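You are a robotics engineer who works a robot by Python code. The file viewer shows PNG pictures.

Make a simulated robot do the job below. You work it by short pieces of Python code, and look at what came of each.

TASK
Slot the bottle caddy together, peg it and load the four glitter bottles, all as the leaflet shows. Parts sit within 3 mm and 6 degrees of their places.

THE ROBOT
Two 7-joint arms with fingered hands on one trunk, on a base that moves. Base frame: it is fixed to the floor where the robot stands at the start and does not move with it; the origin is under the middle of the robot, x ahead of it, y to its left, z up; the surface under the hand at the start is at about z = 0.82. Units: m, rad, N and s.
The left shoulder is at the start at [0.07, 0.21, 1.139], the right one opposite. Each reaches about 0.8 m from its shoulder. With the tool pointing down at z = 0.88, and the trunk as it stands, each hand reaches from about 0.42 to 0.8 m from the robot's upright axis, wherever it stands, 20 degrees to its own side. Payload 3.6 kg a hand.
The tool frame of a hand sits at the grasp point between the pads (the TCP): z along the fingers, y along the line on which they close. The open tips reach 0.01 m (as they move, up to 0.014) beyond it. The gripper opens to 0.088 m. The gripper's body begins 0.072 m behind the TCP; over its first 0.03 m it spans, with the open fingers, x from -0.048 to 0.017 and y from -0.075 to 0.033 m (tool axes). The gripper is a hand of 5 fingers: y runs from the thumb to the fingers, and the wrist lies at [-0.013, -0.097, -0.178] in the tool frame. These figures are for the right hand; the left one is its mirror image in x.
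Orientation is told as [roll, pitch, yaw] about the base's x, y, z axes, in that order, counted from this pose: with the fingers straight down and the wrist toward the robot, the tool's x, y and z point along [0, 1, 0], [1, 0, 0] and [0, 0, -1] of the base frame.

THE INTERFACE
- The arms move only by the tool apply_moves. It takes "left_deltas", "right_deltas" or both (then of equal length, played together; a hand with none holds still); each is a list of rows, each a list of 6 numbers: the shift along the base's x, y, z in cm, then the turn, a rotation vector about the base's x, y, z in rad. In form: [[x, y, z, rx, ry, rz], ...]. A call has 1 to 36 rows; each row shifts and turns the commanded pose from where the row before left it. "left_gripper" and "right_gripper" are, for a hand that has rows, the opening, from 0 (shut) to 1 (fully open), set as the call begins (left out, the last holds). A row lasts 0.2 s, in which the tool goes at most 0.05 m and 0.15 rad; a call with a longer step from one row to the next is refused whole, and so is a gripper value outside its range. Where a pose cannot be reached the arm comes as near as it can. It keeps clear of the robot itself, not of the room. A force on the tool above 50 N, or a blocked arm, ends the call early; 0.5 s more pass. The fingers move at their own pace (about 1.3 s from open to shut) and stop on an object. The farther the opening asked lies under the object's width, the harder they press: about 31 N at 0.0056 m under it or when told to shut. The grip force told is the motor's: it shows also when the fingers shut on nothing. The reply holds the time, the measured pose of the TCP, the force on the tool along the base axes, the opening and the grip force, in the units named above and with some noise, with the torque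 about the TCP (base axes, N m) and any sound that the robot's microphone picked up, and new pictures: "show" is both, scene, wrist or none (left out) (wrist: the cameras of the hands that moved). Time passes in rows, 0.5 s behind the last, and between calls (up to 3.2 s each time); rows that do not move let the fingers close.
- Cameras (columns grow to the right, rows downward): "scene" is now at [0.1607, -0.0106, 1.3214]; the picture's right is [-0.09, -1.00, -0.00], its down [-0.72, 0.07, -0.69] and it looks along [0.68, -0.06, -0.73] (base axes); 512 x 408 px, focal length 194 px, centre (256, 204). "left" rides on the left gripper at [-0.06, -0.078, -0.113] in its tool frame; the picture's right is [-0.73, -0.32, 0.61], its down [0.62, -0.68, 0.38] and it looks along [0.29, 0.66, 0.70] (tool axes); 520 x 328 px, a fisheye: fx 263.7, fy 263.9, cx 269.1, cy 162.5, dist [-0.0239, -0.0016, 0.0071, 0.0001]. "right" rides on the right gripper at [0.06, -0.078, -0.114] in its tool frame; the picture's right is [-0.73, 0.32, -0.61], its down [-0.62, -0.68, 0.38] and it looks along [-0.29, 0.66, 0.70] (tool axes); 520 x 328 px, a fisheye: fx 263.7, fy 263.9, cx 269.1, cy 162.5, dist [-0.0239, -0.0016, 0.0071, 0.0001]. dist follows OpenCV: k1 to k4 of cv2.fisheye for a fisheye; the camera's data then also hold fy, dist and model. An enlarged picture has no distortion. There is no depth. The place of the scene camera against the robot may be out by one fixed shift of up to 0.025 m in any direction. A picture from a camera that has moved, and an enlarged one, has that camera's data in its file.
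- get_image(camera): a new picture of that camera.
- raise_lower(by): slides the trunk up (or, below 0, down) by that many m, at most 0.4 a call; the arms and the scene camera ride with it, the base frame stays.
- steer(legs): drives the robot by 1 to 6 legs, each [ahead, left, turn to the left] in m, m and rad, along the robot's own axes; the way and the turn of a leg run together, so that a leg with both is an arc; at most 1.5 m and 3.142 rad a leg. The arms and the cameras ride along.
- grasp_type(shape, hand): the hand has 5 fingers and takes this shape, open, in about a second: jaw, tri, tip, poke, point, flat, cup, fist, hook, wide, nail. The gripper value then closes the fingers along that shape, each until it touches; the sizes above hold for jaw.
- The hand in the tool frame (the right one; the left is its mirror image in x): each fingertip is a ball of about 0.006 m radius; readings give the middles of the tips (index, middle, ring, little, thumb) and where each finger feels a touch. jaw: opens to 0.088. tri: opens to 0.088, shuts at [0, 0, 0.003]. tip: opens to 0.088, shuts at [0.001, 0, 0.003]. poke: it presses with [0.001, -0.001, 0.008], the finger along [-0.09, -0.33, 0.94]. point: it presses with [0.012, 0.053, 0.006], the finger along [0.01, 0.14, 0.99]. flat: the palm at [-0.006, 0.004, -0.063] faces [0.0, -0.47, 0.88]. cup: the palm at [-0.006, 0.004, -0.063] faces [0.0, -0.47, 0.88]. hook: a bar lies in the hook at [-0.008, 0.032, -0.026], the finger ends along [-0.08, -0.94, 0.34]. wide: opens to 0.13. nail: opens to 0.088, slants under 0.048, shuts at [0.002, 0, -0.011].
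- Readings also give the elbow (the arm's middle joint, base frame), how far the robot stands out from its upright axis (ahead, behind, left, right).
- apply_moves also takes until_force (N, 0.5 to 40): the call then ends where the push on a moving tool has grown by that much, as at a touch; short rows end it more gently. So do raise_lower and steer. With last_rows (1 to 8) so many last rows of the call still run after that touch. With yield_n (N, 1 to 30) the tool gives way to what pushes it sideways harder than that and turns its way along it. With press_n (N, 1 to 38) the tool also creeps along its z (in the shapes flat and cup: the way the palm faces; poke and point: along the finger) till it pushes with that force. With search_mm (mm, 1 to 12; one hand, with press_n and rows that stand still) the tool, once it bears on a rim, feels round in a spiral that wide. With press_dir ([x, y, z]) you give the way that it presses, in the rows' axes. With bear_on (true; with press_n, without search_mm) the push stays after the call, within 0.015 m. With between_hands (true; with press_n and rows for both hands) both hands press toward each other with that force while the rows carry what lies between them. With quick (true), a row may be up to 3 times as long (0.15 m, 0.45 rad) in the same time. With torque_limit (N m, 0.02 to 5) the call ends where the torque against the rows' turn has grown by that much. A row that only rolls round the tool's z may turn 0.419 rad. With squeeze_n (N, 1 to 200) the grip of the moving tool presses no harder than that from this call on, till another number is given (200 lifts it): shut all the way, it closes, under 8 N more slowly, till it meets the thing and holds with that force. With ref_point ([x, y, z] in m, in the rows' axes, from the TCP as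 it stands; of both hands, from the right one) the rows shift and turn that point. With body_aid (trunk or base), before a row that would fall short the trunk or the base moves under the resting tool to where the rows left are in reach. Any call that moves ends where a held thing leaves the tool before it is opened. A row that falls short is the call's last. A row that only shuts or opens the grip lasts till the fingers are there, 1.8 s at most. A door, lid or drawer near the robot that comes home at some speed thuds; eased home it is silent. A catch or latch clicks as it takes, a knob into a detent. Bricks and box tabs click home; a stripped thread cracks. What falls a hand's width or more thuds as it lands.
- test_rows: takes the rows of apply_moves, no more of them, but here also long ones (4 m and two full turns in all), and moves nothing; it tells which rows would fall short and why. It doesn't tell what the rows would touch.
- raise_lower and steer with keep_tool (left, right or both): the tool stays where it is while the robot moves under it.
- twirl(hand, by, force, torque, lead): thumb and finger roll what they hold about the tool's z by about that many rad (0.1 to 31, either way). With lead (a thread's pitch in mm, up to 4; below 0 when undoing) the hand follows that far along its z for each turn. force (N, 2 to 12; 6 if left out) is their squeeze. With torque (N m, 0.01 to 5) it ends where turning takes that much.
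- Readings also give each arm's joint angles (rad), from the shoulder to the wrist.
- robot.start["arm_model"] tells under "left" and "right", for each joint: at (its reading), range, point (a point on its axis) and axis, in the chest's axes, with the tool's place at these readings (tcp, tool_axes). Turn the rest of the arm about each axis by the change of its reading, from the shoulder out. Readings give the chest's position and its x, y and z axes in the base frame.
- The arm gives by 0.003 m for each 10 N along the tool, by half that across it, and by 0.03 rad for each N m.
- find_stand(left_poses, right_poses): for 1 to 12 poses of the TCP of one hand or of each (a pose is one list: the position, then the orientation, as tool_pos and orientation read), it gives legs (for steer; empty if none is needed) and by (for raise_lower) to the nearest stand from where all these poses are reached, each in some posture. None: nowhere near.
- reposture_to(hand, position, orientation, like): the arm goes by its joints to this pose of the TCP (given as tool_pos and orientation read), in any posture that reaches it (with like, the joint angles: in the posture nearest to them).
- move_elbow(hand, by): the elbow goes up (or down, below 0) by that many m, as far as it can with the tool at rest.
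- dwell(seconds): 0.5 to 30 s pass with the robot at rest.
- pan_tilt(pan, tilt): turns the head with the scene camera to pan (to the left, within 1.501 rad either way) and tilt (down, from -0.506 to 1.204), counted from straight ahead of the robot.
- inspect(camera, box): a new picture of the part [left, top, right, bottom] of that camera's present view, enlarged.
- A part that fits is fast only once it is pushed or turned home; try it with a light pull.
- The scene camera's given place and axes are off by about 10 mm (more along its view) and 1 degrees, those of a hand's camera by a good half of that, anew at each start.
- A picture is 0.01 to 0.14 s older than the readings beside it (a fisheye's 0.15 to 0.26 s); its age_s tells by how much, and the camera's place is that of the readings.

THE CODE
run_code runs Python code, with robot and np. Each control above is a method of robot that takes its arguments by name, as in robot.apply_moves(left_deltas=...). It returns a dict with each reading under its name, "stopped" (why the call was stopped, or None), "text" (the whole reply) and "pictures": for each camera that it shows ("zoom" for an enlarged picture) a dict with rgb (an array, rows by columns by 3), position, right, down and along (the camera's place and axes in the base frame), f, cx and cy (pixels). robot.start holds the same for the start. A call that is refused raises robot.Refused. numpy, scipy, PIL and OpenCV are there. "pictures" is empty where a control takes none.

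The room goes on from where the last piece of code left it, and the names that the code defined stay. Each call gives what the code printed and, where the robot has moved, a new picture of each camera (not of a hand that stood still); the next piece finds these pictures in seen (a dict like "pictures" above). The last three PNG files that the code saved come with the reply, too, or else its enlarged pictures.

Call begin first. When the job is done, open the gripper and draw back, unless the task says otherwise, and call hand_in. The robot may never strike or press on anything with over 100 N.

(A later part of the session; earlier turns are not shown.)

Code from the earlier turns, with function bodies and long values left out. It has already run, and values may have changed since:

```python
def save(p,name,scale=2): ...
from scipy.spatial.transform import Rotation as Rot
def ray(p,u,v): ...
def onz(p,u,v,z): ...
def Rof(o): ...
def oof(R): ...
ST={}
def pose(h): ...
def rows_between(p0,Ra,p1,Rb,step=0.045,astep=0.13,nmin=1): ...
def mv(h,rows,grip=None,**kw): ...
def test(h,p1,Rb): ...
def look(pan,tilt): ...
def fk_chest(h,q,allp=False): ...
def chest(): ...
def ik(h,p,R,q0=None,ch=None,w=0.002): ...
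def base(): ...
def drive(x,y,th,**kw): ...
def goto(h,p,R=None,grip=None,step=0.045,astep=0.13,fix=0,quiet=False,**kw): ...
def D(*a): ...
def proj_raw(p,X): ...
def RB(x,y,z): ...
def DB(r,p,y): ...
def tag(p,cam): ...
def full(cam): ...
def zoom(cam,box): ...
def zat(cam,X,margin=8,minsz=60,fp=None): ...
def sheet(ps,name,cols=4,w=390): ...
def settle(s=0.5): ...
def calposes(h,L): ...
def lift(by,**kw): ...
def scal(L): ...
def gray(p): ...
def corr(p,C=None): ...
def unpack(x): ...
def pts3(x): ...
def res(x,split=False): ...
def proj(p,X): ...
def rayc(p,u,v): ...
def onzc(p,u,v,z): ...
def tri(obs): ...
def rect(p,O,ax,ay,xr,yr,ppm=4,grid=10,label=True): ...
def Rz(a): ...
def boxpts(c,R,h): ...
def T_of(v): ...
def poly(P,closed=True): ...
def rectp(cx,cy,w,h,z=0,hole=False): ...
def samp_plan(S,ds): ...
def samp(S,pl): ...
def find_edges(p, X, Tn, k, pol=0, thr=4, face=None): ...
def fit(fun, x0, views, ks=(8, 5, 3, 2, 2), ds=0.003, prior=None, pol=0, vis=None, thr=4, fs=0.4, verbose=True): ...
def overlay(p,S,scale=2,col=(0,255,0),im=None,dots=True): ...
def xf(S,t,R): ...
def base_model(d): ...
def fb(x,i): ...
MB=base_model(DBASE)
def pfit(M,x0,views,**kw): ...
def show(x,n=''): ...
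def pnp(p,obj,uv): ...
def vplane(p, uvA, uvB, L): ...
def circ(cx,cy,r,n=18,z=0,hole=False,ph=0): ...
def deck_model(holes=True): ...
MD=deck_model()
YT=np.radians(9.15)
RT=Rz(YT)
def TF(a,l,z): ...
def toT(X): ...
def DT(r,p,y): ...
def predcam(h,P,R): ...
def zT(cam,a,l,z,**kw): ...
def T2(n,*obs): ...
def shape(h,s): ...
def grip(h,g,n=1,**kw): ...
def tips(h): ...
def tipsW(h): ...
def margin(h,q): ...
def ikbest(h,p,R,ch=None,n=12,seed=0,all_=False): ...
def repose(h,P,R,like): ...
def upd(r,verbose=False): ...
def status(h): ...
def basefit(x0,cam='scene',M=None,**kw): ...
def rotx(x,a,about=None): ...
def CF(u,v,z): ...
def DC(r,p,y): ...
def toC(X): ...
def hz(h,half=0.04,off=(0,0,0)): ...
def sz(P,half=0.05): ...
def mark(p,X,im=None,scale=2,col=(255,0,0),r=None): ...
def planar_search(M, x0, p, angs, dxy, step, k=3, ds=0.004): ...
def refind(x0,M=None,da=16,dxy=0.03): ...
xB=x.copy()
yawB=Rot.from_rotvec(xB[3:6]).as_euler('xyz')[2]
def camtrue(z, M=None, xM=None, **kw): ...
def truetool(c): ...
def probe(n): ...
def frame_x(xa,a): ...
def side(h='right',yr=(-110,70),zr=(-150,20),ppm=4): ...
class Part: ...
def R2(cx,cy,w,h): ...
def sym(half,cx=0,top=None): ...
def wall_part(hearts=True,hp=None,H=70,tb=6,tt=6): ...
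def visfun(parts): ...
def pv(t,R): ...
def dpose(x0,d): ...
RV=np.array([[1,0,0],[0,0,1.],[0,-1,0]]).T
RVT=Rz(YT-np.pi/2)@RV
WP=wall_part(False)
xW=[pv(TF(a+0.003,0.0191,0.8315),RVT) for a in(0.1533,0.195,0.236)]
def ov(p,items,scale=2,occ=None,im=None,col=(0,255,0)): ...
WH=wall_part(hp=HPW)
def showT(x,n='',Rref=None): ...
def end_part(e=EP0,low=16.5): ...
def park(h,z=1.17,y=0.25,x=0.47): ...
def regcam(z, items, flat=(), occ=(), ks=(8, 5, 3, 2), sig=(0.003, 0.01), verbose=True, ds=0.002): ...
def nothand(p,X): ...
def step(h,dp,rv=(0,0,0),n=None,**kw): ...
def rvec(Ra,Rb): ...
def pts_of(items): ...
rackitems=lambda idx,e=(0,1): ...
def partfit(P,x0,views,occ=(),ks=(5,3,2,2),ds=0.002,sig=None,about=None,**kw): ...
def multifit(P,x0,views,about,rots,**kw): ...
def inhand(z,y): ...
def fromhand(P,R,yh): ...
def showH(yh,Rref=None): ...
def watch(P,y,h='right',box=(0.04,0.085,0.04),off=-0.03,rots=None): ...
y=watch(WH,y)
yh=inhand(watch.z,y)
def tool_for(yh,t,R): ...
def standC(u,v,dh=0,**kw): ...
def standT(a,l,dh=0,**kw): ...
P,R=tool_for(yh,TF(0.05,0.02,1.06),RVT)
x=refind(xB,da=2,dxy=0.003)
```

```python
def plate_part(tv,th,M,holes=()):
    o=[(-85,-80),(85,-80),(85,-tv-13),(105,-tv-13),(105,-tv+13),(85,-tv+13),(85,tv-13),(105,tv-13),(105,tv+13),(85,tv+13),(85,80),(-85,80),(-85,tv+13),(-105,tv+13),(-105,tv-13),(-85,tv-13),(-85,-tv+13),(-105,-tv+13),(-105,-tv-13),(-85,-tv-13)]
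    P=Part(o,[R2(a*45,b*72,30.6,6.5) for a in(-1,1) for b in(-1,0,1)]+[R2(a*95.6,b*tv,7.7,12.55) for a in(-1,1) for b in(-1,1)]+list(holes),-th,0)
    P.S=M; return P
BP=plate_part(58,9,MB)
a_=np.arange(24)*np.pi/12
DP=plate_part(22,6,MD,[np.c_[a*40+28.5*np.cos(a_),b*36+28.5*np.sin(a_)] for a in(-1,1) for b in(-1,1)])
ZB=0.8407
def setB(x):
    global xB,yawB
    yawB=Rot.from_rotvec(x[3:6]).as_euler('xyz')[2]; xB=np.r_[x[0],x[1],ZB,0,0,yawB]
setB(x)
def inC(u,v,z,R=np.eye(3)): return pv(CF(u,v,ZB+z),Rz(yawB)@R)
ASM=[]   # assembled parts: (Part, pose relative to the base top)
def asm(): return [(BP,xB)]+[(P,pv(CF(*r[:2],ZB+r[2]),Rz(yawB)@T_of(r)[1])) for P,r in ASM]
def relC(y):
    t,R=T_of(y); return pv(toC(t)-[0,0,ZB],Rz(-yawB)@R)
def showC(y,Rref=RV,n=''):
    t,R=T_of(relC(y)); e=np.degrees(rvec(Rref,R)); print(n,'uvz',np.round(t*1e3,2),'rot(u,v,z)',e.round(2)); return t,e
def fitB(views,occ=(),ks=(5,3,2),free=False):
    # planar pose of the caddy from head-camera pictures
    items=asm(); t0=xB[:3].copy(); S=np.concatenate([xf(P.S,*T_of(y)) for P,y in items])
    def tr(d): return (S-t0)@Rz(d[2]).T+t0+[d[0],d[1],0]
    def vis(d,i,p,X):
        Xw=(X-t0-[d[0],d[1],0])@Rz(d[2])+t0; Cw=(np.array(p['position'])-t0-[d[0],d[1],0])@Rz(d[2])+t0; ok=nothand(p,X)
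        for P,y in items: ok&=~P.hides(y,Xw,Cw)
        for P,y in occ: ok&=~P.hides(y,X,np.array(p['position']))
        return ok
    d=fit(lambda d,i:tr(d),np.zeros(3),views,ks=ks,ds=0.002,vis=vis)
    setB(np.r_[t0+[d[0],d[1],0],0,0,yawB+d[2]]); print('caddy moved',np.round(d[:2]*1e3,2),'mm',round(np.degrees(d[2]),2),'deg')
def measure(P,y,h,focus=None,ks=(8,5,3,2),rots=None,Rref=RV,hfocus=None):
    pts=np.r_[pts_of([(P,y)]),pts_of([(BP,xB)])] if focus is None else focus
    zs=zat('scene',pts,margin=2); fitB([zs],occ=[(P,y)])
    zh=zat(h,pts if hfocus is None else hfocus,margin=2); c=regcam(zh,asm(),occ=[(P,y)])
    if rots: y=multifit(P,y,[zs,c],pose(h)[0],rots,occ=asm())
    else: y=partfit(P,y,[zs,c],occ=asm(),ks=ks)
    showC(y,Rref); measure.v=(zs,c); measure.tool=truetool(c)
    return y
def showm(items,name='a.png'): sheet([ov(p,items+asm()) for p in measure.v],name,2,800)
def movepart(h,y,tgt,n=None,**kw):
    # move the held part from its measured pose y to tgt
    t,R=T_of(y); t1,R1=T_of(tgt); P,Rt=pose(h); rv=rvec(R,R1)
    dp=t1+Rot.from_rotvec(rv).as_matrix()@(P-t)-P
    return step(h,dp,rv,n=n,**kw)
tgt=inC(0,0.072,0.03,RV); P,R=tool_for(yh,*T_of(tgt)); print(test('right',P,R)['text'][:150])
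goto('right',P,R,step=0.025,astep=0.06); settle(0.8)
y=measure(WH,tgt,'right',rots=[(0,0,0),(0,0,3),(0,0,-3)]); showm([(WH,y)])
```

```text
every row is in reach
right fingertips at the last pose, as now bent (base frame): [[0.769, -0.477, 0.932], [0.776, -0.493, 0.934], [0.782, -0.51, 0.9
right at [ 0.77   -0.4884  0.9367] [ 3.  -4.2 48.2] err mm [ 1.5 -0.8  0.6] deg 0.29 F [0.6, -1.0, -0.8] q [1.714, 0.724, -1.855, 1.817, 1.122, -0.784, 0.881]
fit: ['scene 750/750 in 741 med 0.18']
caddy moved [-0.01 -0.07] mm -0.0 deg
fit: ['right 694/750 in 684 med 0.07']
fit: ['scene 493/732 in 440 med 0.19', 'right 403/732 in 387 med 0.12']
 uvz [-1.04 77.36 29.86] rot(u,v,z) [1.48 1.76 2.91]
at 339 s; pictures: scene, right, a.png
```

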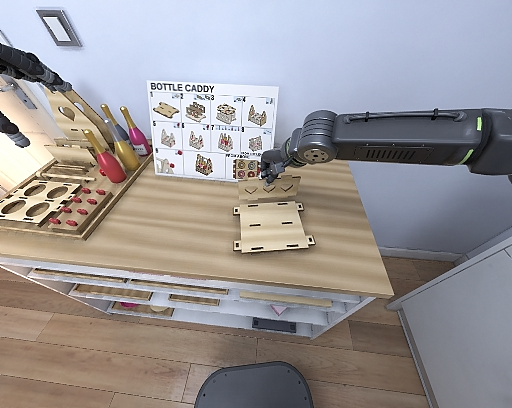

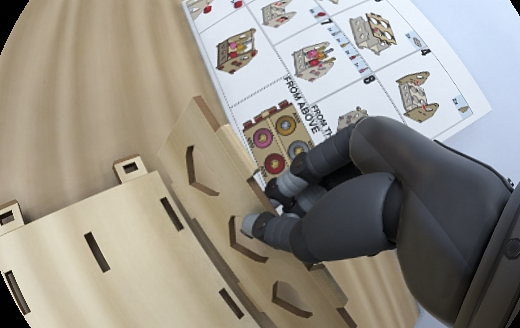

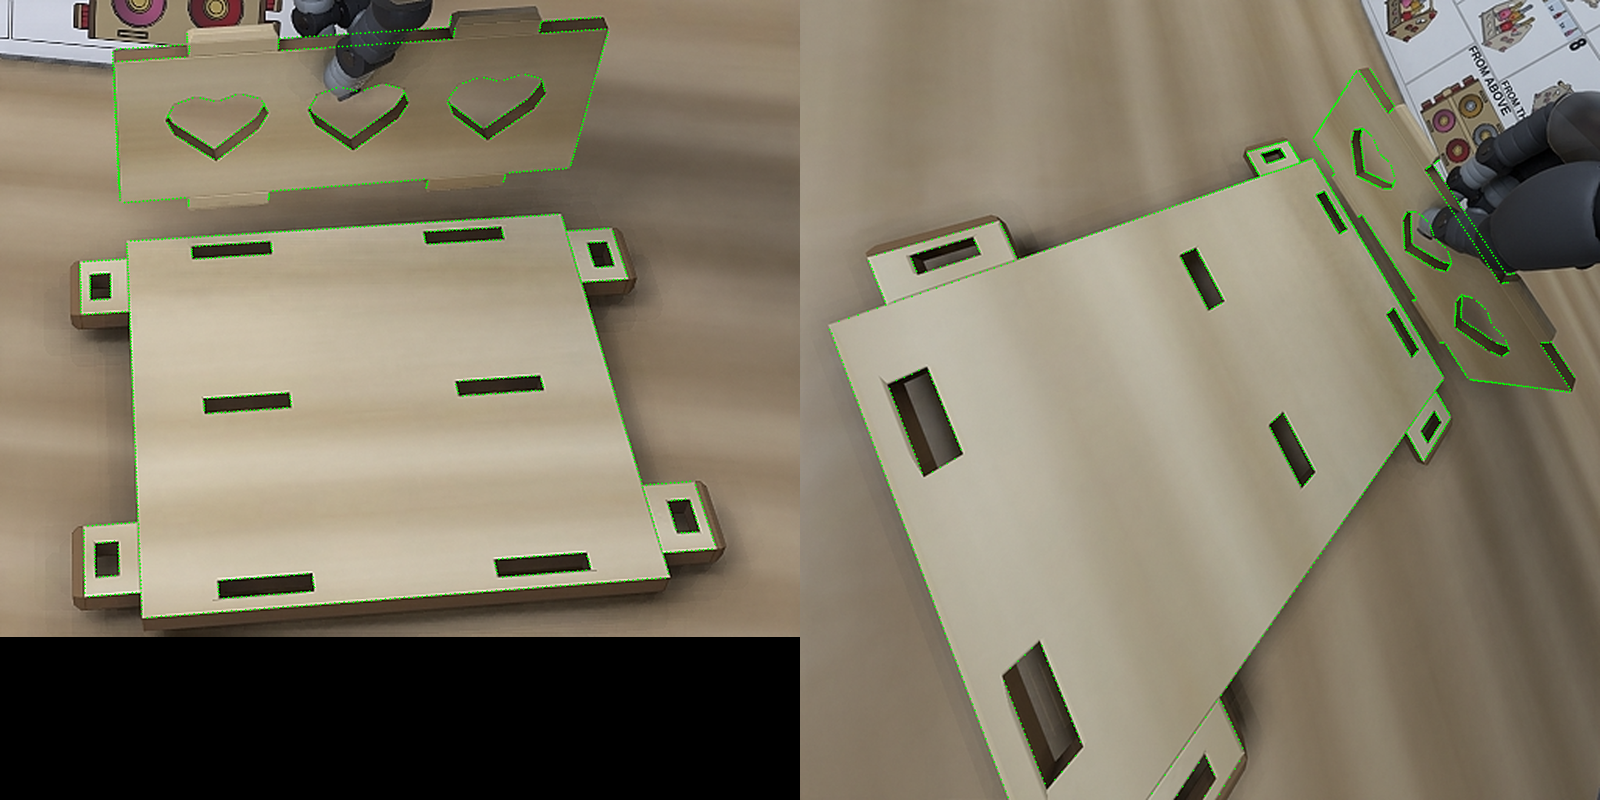

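```python
def CP(us,vs,zs): return np.array([CF(u,v,ZB+z) for u in us for v in vs for z in zs])
def servo(P,y,h,tgt,iters=3,tol=(0.0005,0.35),**kw):
    for i in range(iters):
        T=tgt() if callable(tgt) else tgt
        movepart(h,y,T); settle(0.7); y=measure(P,T,h,**kw); T=tgt() if callable(tgt) else tgt
        e=T_of(y)[0]-T_of(T)[0]; a=np.degrees(np.linalg.norm(rvec(T_of(y)[1],T_of(T)[1])))
        if np.linalg.norm(e[:2])<tol[0] and abs(e[2])<0.001 and a<tol[1]: break
    return y
hf=CP((-0.095,0.095),(0.0,0.08),(0,)); hf=np.r_[hf,CP((-0.085,0.085),(0.072,),(0.09,))]
y=servo(WH,y,'right',lambda:inC(0,0.072,0.012,RV),hfocus=hf); showm([(WH,y)])
```

```text
fit: ['scene 688/750 in 625 med 0.19']
caddy moved [-0.03  0.06] mm -0.0 deg
fit: ['right 298/750 in 290 med 0.12']
fit: ['scene 455/730 in 409 med 0.19', 'right 443/730 in 423 med 0.15']
 uvz [-0.36 71.99 11.39] rot(u,v,z) [-0.11 -0.    0.23]
at 341 s; pictures: scene, right, a.png
```

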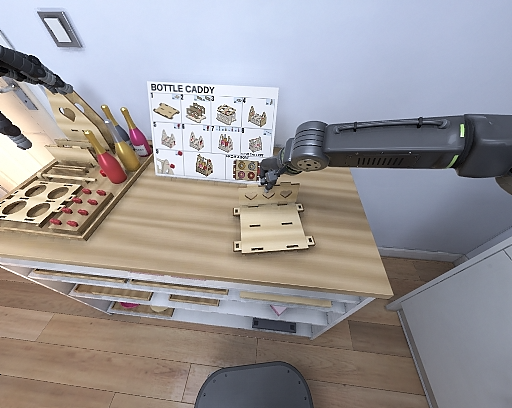

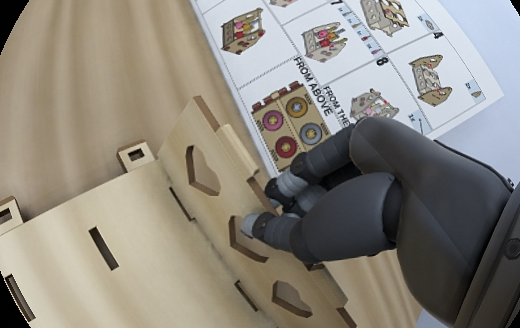

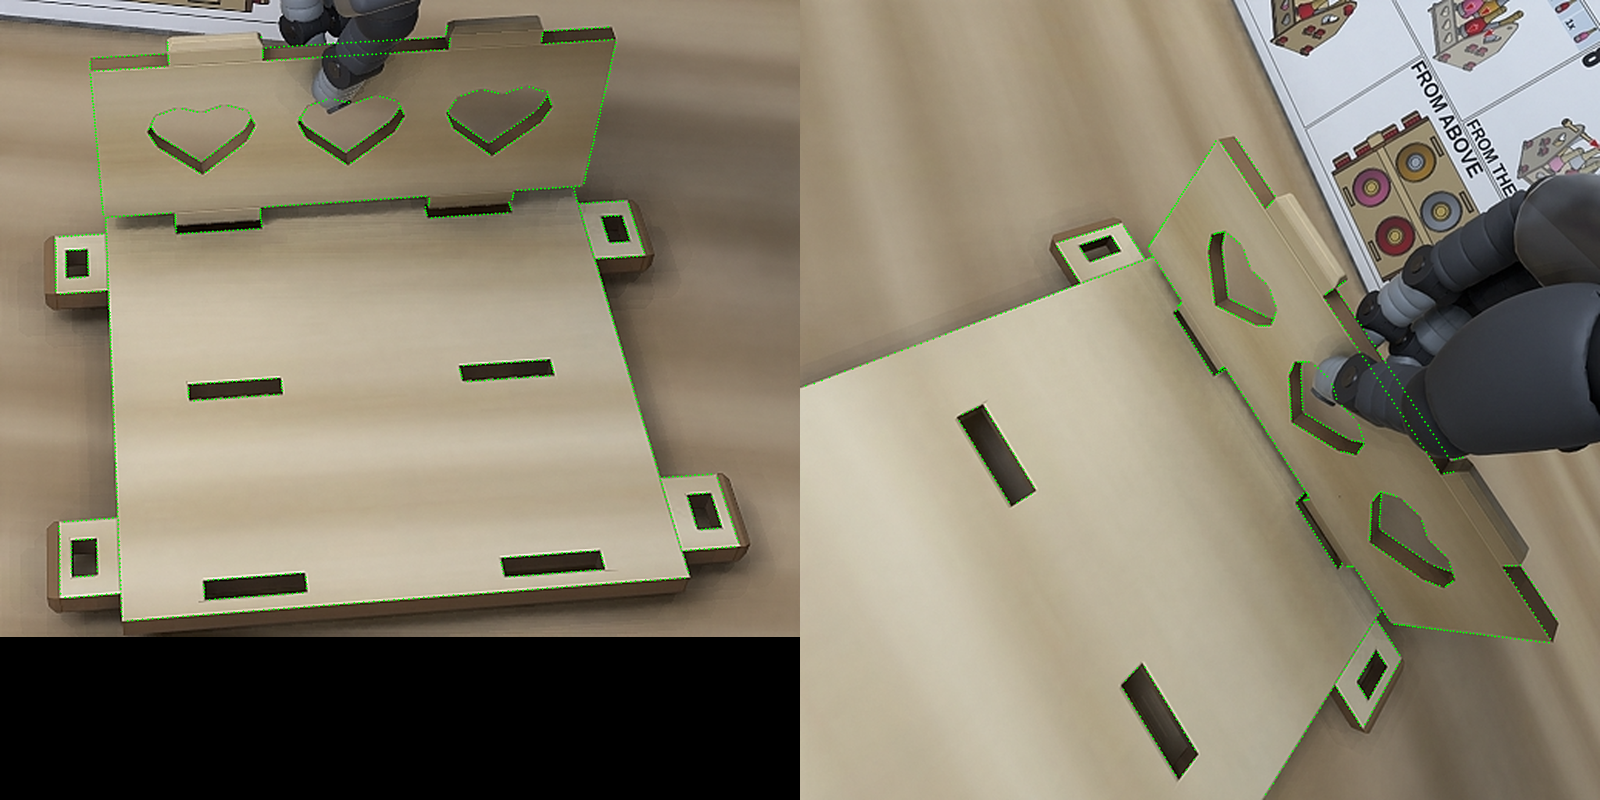

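```python
def dC(u,v,z): return Rz(yawB)@np.array([u,v,z],float)
step('right',dC(0.0003,0,-0.012),n=12,until_force=2.5); settle(0.7); status('right')
y=measure(WH,inC(0,0.072,0.002,RV),'right',hfocus=hf); showm([(WH,y)])
```

```text
right pos [ 0.7653 -0.4879  0.9059] ori [ 2.2 -1.9 45.6] F [0.17, -0.45, 0.12] T [-0.01, 0.01, 0.01] gap 0.0 grip 3.8 touch [[0.0096, 0.004, 0.0042], [-0.0062, -0.0036, 0.0019], None, None, [0.0084, -0.0029, 0.0022]]
fit: ['scene 616/750 in 596 med 0.19']
caddy moved [-0.02 -0.02] mm 0.0 deg
fit: ['right 280/750 in 250 med 0.14']
fit: ['scene 447/733 in 403 med 0.21', 'right 422/733 in 405 med 0.18']
 uvz [-0.28 71.94  0.68] rot(u,v,z) [ 0.05 -0.27  0.18]
at 345 s; pictures: scene, right, a.png
```

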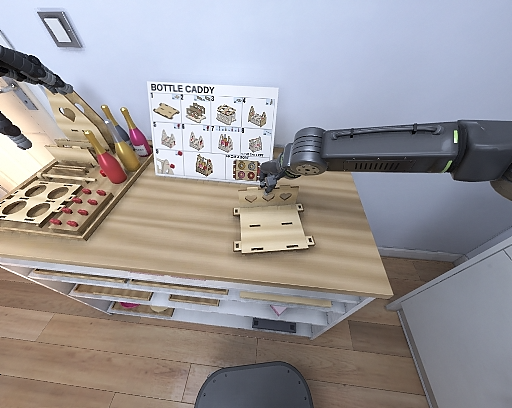

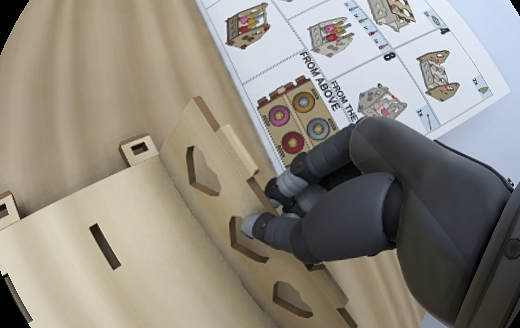

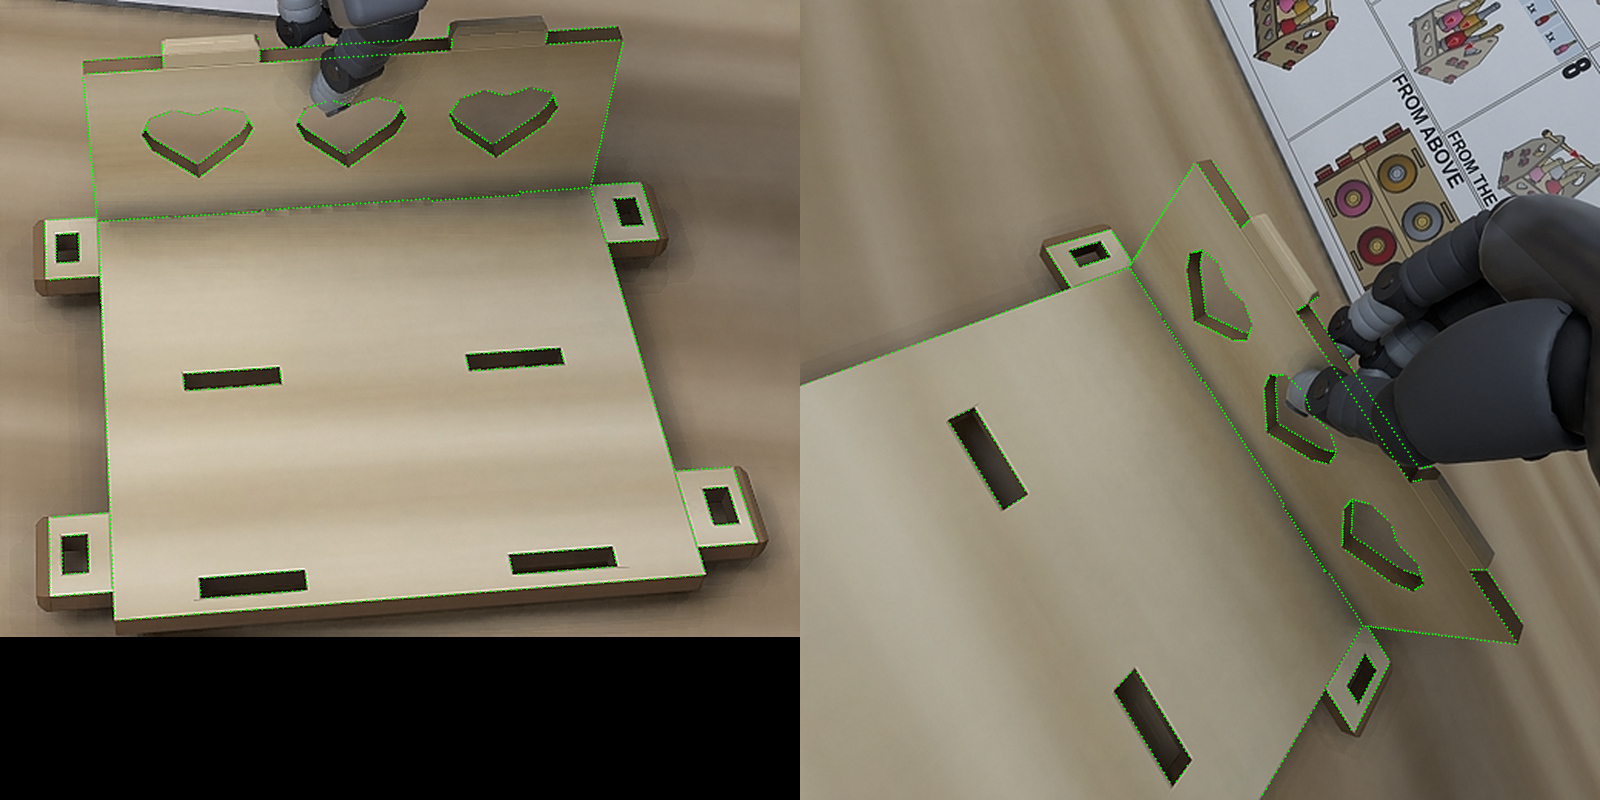

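```python
step('right',[0,0,-0.003],n=4,until_force=2); status('right')
grip('right',0.3); settle(0.5); status('right')
step('right',[0,0,0.05],n=4); settle(0.6)
y=measure(WH,inC(0,0.072,0.0,RV),'right',hfocus=hf,ks=(4,3,2)); showm([(WH,y)])
```

```text
>> stopped in row 4 (right hand): the force on the tool changed by as much as was asked
right pos [ 0.7653 -0.4888  0.9053] ori [ 2.2 -1.9 45.6] F [-0.2, 1.2, -0.8] T [0.01, -0.01, 0.02] gap 0.0 grip 4.2 touch [[0.0096, 0.0039, 0.0035], [-0.0063, -0.0029, 0.0022], None, None, [0.0079, -0.0033, 0.0023]]
right pos [ 0.7653 -0.4885  0.905 ] ori [ 2.2 -1.9 45.6] F [-0.13, 0.12, -0.35] T [0.02, 0.04, -0.03] gap 0.0256 grip 0.1 touch None
fit: ['scene 615/750 in 589 med 0.19']
caddy moved [-0.1   0.07] mm 0.0 deg
fit: ['right 283/750 in 246 med 0.13']
fit: ['scene 481/730 in 412 med 0.22', 'right 469/730 in 465 med 0.15']
 uvz [-0.12 71.91  0.44] rot(u,v,z) [0.08 0.05 0.18]
at 350 s; pictures: scene, right, a.png
```

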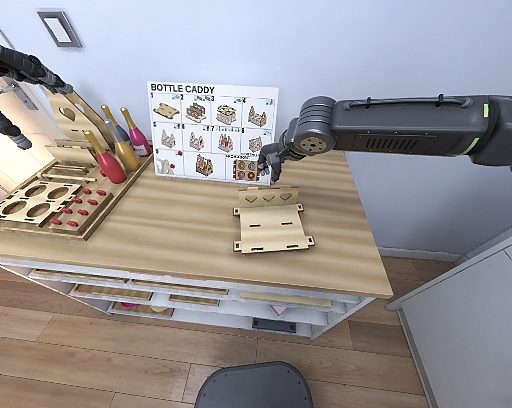

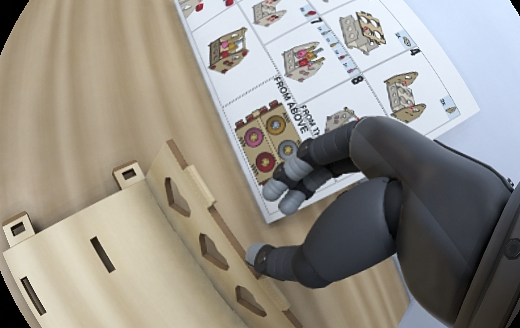

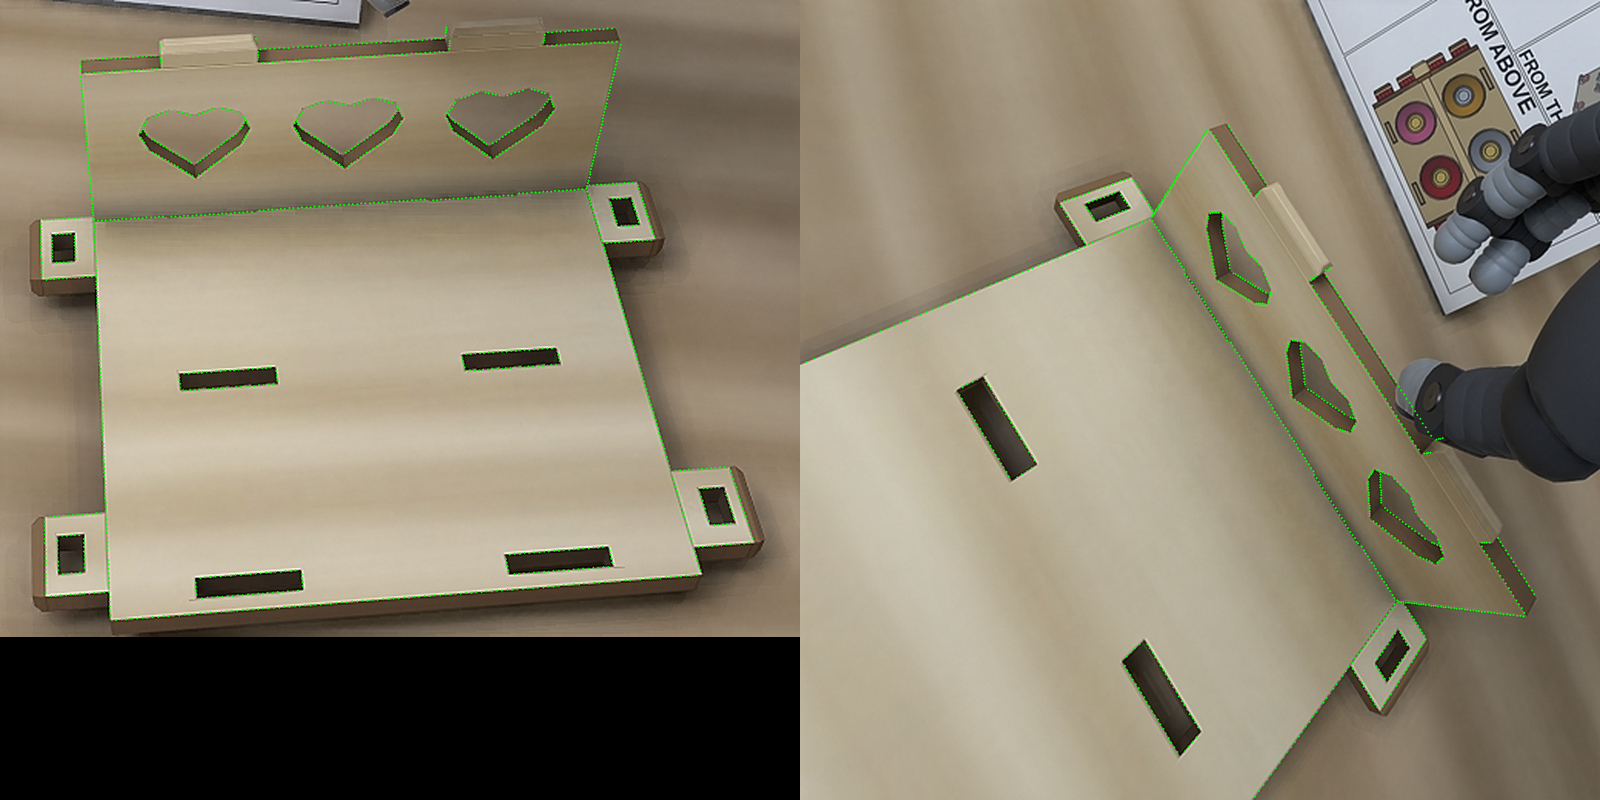

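```python
ASM.append((WH,pv([0,0.072,0.0003],RV)))
park('right'); look(0,0.8); standT(-0.455,0.15)
def grab_wall(i,idx,op=0.2,pitch=0,da=0):
    a=toT(xW[i][:3])[0]
    G=TF(a+0.0013+da,0.022,0.8955); Rg=DT(0,pitch,0)
    goto('right',TF(a-0.06,0.022,1.05),Rg,grip=op)
    goto('right',G+RT@[-0.012,0,0.04],Rg); settle(0.6)
    box=boxpts(G+[0,0,-0.02],RT,[0.04,0.09,0.04])
    c=regcam(zat('right',box,margin=3),rackitems(idx)); P,R=truetool(c); print(toT(P),np.degrees(rvec(Rg,R)))
    step('right',(G-P)*[1,1,0],until_force=4); r=step('right',[0,0,G[2]-P[2]],n=10,until_force=4); settle(0.6)
    c=regcam(zat('right',box,margin=3),rackitems(idx)); P,R=truetool(c); print(toT(P),np.degrees(rvec(Rg,R))); status('right')
    save(ov(c,rackitems(idx)),'a.png',1); return r
grab_wall(1,[1,2])
```

```text
right at [ 0.7365 -0.6753  1.1688] [ 10.  -19.9  36.3] err mm [-0.2  1.1 -1.2] deg 0.33 F [-0.4, 0.1, 0.3] q [2.082, 1.412, -1.534, 2.176, 1.546, -1.03, 0.654]
base [0.1132 0.2746 0.162 ] asked [0.1119 0.2774 0.1597]
right at [0.7156 0.2462 1.0499] [-0.2  0.1  9.3] err mm [-1.4  1.  -0.1] deg 0.27 F [-0.3, 0.2, 0.2] q [1.943, 0.639, -1.791, 1.695, 1.292, -1.227, 1.124]
right at [0.7667 0.2527 0.9364] [0.2 0.2 9.2] err mm [ 1.1 -0.3  0.9] deg 0.29 F [0.7, 0.2, -0.2] q [1.717, 0.545, -1.878, 1.482, 1.129, -0.998, 1.136]
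fit: ['right 725/3540 in 585 med 0.25']
[0.1897 0.0233 0.9366] [ 0.1026  0.2527 -0.0029]
fit: ['right 635/3544 in 545 med 0.21']
[0.2    0.0203 0.8947] [0.1202 0.2694 0.0583]
right pos [0.7774 0.2525 0.8948] ori [0.2 0.1 9.2] F [-0.03, 0.13, -0.25] T [0.03, 0.02, 0.0] gap 0.0177 grip 0.1 touch None
at 367 s; pictures: scene, right, left, a.png
```

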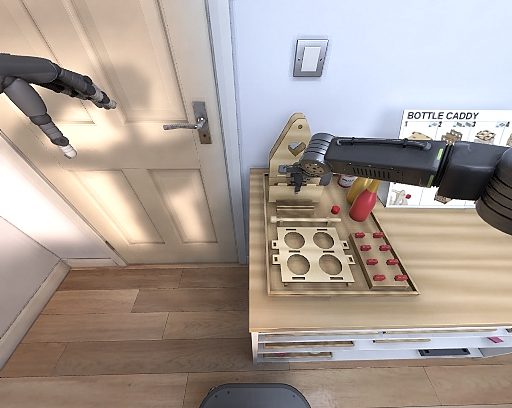

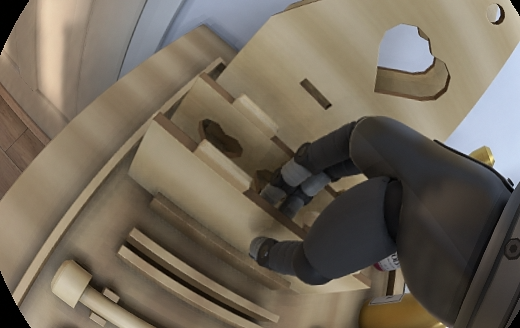

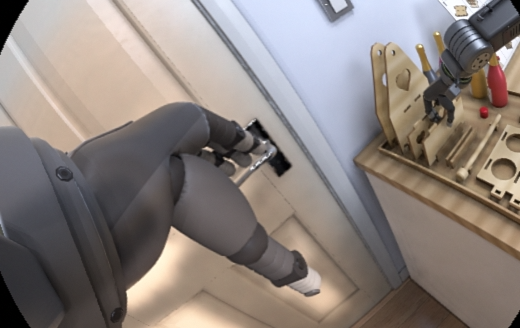

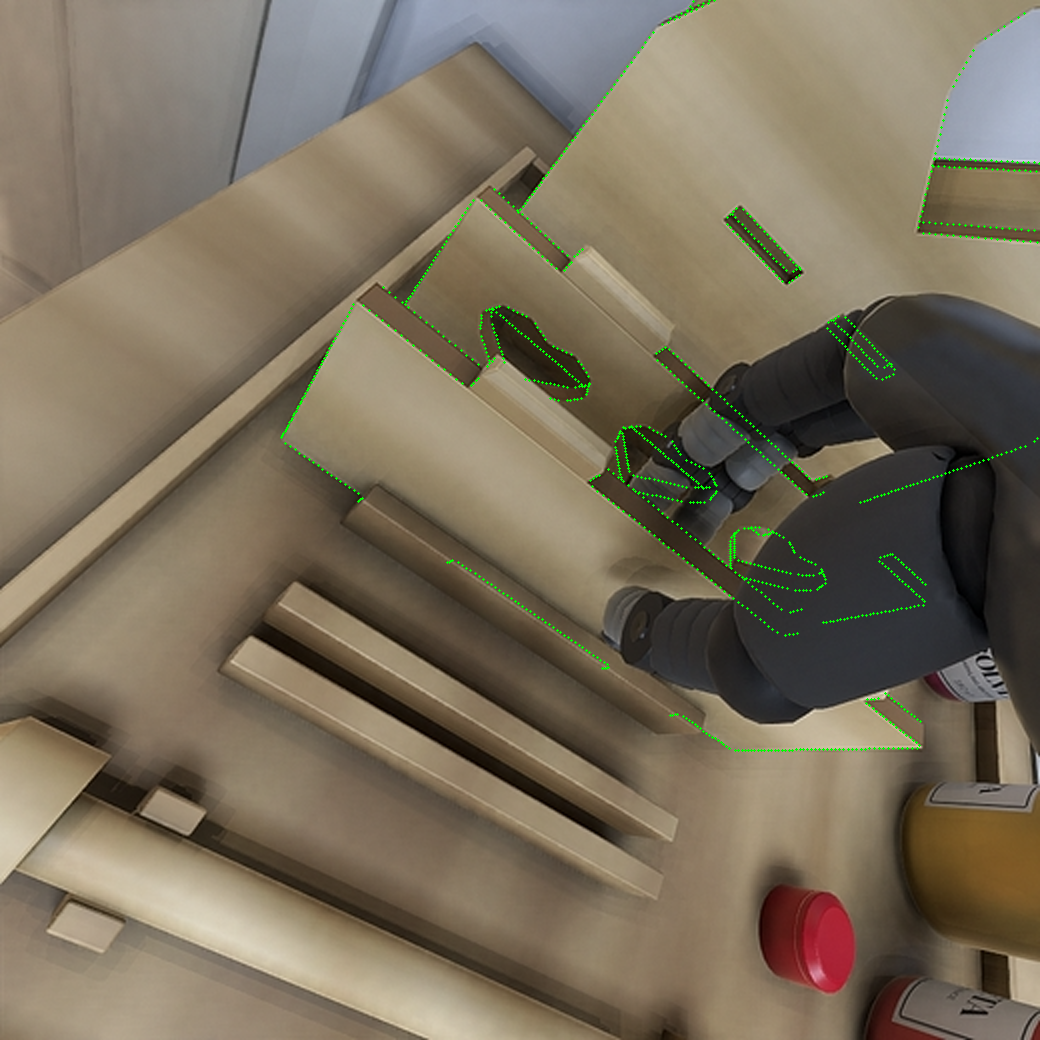

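```python
step('right',RT@[-0.0012,0.001,0])
grip('right',0.0,squeeze_n=5); settle(1.0); status('right'); print(np.round(tips('right')[[0,1,4]]*1e3,1).tolist())
step('right',[0,0,0.03],n=10,until_force=5); status('right')
step('right',RT@[-0.015,0,0.07],n=5); settle(0.8)
y=dpose(xW[1],np.r_[RT@[-0.015,0,0.10],0,0,0])
y=watch(WP,y,rots=[(0,0,0),(0,0,4),(0,0,-4)]); settle(3); y=watch(WP,y,rots=[(0,0,0)]); status('right')
save(ov(watch.z,[(WP,y)]),'a.png',1)
```

```text
right pos [0.7764 0.2518 0.8943] ori [0.2 0.1 9.2] F [0.38, 0.33, 0.12] T [0.03, -0.03, -0.03] gap 0.0009 grip 5.4 touch [[0.0079, 0.0008, 0.0044], [-0.0072, 0.0012, 0.0032], None, None, [-0.0001, -0.0053, 0.0019]]
[[8.7, 5.0, 3.9], [-8.1, 4.8, 3.3], [-0.3, -10.1, 1.9]]
right pos [0.7755 0.2522 0.9236] ori [0.2 0.1 9.2] F [0.0, 0.7, -1.1] T [-0.05, -0.02, -0.02] gap 0.0008 grip 5.1 touch [[0.0082, -0.0002, 0.0042], [-0.0082, 0.0022, 0.0025], None, None, [-0.0001, -0.005, 0.0034]]
fit: ['right 153/412 in 99 med 0.21']
 [174.6  18.4 937.3] rot(a,l,z) deg [0.97 5.61 6.18]
in hand [-2.1 -7.7 57.1] [ 5.64  0.76 -6.1 ]
375.1 4.9 [[8.1, 4.1, 4.3], [-8.6, 6.3, 2.7], [-0.3, -10.1, 1.9]]
fit: ['right 152/408 in 111 med 0.20']
 [174.1  18.3 938. ] rot(a,l,z) deg [0.54 5.77 5.08]
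in hand [-2.2 -8.2 56.4] [ 5.79  0.33 -5.  ]
378.1 4.9 [[8.1, 4.1, 4.3], [-8.6, 6.3, 2.7], [-0.3, -10.1, 1.9]]
right pos [0.7618 0.2506 0.9943] ori [0.2 0.1 9.2] F [-0.1, -0.04, -0.57] T [-0.02, -0.01, -0.02] gap 0.0008 grip 4.9 touch [[0.0077, -0.0001, 0.0032], [-0.0082, 0.0022, 0.0039], None, None, [0.0016, -0.0051, 0.003]]
at 378 s; pictures: scene, right, a.png
```

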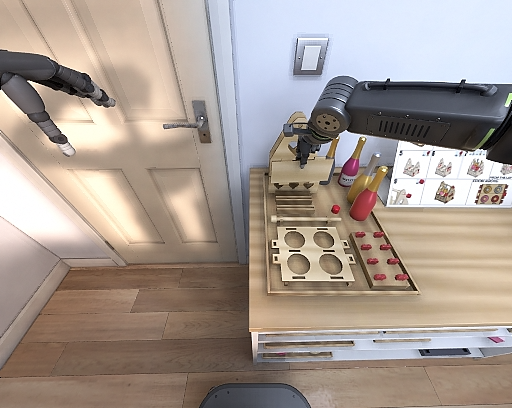

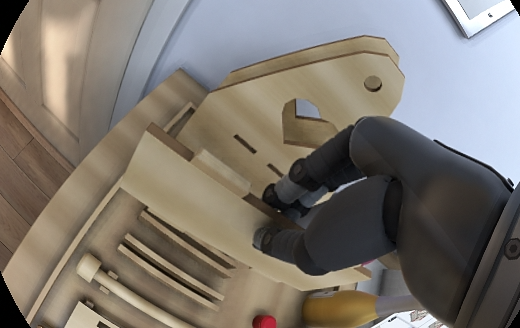

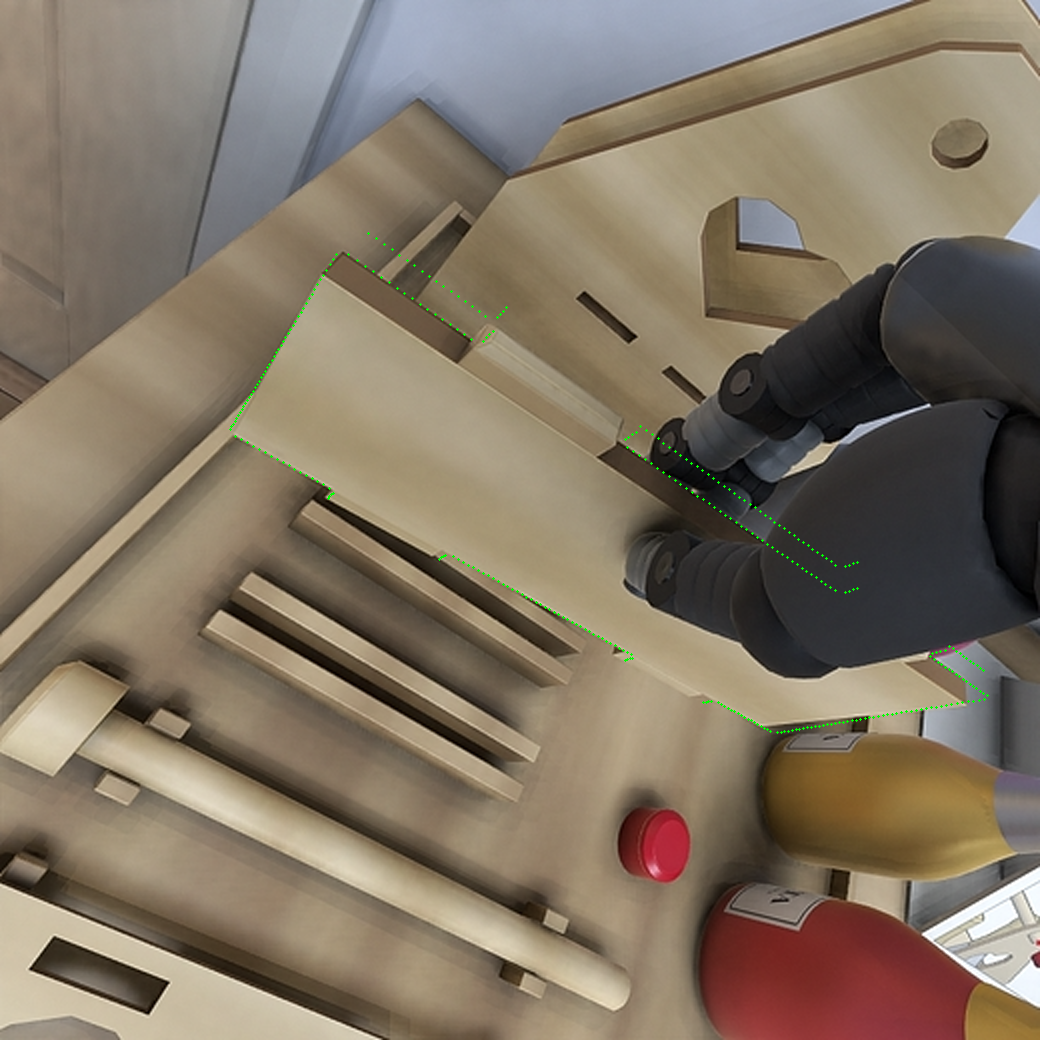

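```python
def heldfit(P,y,h,rots,box=None,Rframe=None,occ=()):
    Rframe=RT if Rframe is None else Rframe
    pts=pts_of([(P,y)]); zh=zat(h,pts if box is None else box,margin=8); zs=zat('scene',pts,margin=6)
    rr=[Rframe@np.array(r,float) for r in rots]
    y=multifit(P,y,[zh,zs],pose(h)[0],rr,occ=occ); y=partfit(P,y,[zh],ks=(4,3,2),sig=[.001]*3+[.01]*3,occ=occ)
    yh=inhand(zh,y); showH(yh); heldfit.v=(zs,zh); sheet([ov(p,[(P,y)]) for p in(zs,zh)],'a.png',2,800); return y,yh
GR=[(0,b,c) for b in(-4,0,4,8) for c in(-6,0,6)]
y,yh=heldfit(WP,dpose(xW[1],np.r_[RT@[-0.015,0,0.10],0,0,0]),'right',GR)
```

```text
fit: ['right 183/411 in 114 med 0.57', 'scene 224/411 in 191 med 0.32']
fit: ['right 213/408 in 196 med 0.10']
in hand [-2.2 -5.8 63. ] [ 2.83  0.01 -4.76]
at 378 s; pictures: a.png
```

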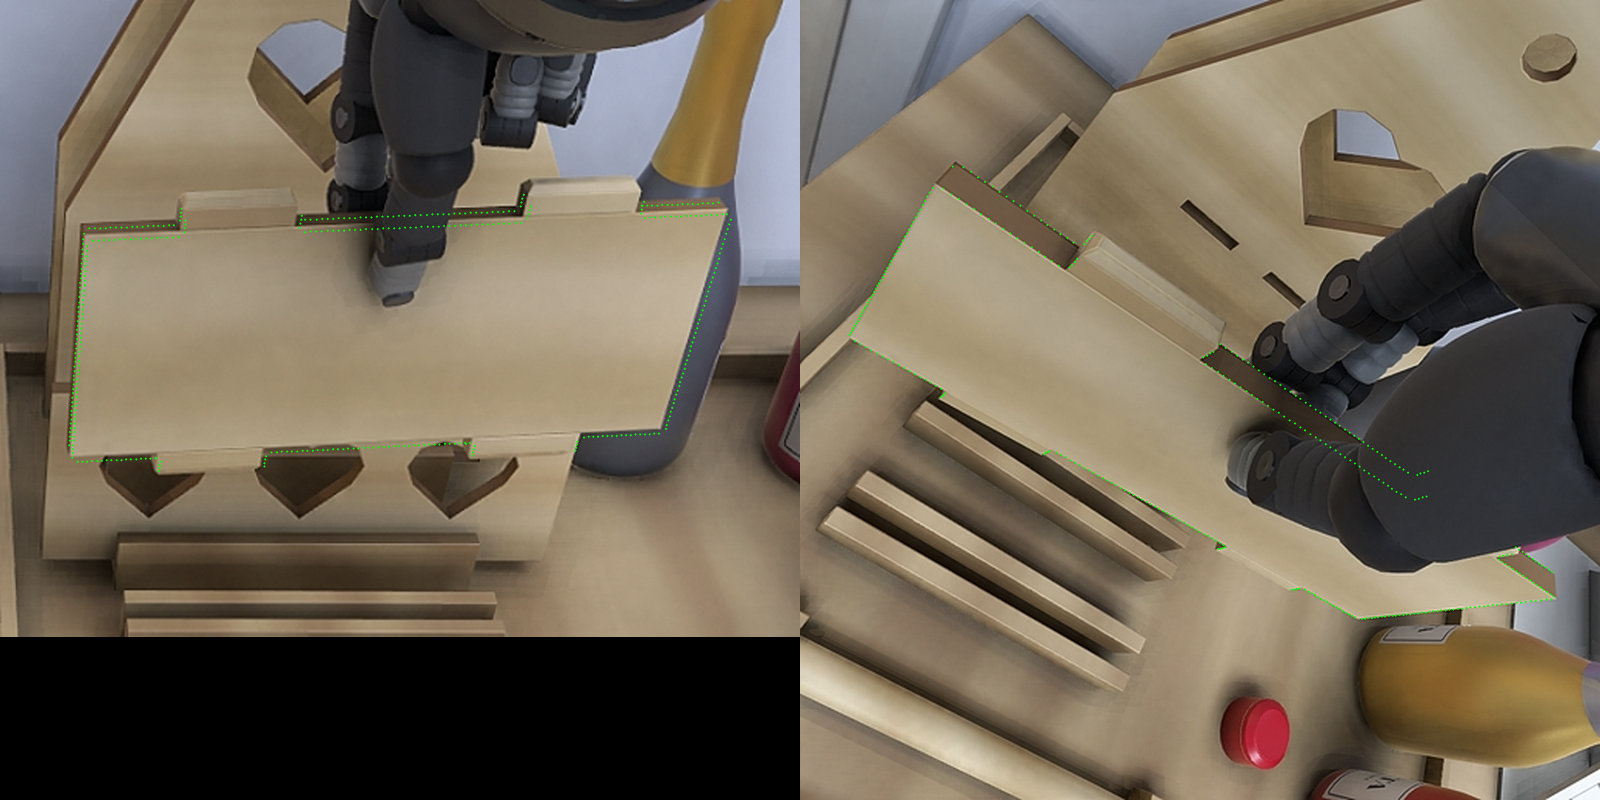

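```python
YH={}
def measure(P,y,h,focus=None,ks=(5,3,2),rots=None,Rref=RV,hfocus=None,usehand=True,verbose=False):
    pts=np.r_[pts_of([(P,y)]),pts_of([(BP,xB)])] if focus is None else focus
    zs=zat('scene',pts,margin=2); fitB([zs],occ=[(P,y)])
    zh=zat(h,pts if hfocus is None else hfocus,margin=2); c=regcam(zh,asm(),occ=[(P,y)])
    if usehand: y=fromhand(*truetool(c),YH[h])
    if rots: y=multifit(P,y,[zs,c],pose(h)[0],rots,occ=asm())
    else: y=partfit(P,y,[zs,c],occ=asm(),ks=ks)
    showC(y,Rref); measure.v=(zs,c); measure.tool=truetool(c)
    if usehand: YH[h]=inhand(c,y)
    return y
def carry_wall(P,v):
    step('right',RT@[-0.04,0,0.05],n=4)
    goto('right',TF(0.05,0.0,1.13),DT(0,-10,5),step=0.025,astep=0.06)
    standC(-0.14,-0.52); look(-0.2,0.85); settle(); status('right')
    fitB([zat('scene',pts_of(asm()),margin=2)])
    tgt=inC(0,v,0.09,RV); p,R=tool_for(YH['right'],*T_of(tgt)); print(test('right',p,R)['text'][:60])
    goto('right',p,R,step=0.025,astep=0.06)
    tgt=inC(0,v,0.03,RV); p,R=tool_for(YH['right'],*T_of(tgt)); goto('right',p,R,step=0.02); settle(0.7)
    hf=np.r_[CP((-0.095,0.095),(max(v-0.05,-0.08),0.08),(0,)),CP((-0.085,0.085),(v,),(0.09,))]
    y=measure(P,tgt,'right',hfocus=hf,ks=(8,5,3,2)); return y,hf
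YH['right']=yh
y,hf=carry_wall(WP,0.0); showm([(WP,y)])
```

```text
right at [0.6359 0.2094 1.1305] [  0. -10.  14.] err mm [ 1.6 -0.2  0.5] deg 0.12 F [-0.3, -0.4, -0.8] q [2.265, 0.881, -1.861, 2.108, 1.314, -1.225, 1.213]
edge clearance 0.375
base [ 0.1559 -0.5698  0.36  ] asked [ 0.1626 -0.5728  0.3683]
right pos [ 0.6823 -0.5283  1.1304] ori [-0.1 -9.9 25.7] F [0.07, -0.06, -0.42] T [-0.02, 0.0, -0.01] gap 0.0002 grip 4.6 touch [[0.0083, 0.0005, 0.0035], [-0.0084, 0.0027, 0.0026], None, None, [-0.0004, -0.005, 0.003]]
fit: ['scene 1146/1482 in 1042 med 0.17']
caddy moved [ 0.04 -0.11] mm 0.05 deg
every row is in reach
right fingertips at the last pose, as 
right at [ 0.6999 -0.5128  0.9925] [ 0.1 -2.9 16.2] err mm [-0.3  0.8 -1.4] deg 0.18 F [-0.3, -0.4, -0.4] q [2.007, 0.757, -2.002, 2.066, 1.07, -1.197, 1.522]
right at [ 0.7008 -0.5138  0.9343] [ 0.2 -2.9 16.3] err mm [ 0.6 -0.2  0.4] deg 0.13 F [-0.3, 0.2, -0.5] q [1.897, 0.738, -2.066, 2.061, 0.909, -1.147, 1.621]
fit: ['scene 679/1484 in 621 med 0.15']
caddy moved [0.07 0.05] mm -0.04 deg
fit: ['right 706/1482 in 677 med 0.12']
fit: ['scene 260/407 in 245 med 0.22', 'right 204/407 in 196 med 0.16']
 uvz [-1.62  3.7  30.54] rot(u,v,z) [1.34 1.52 1.94]
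at 391 s; pictures: scene, right, left, a.png
```

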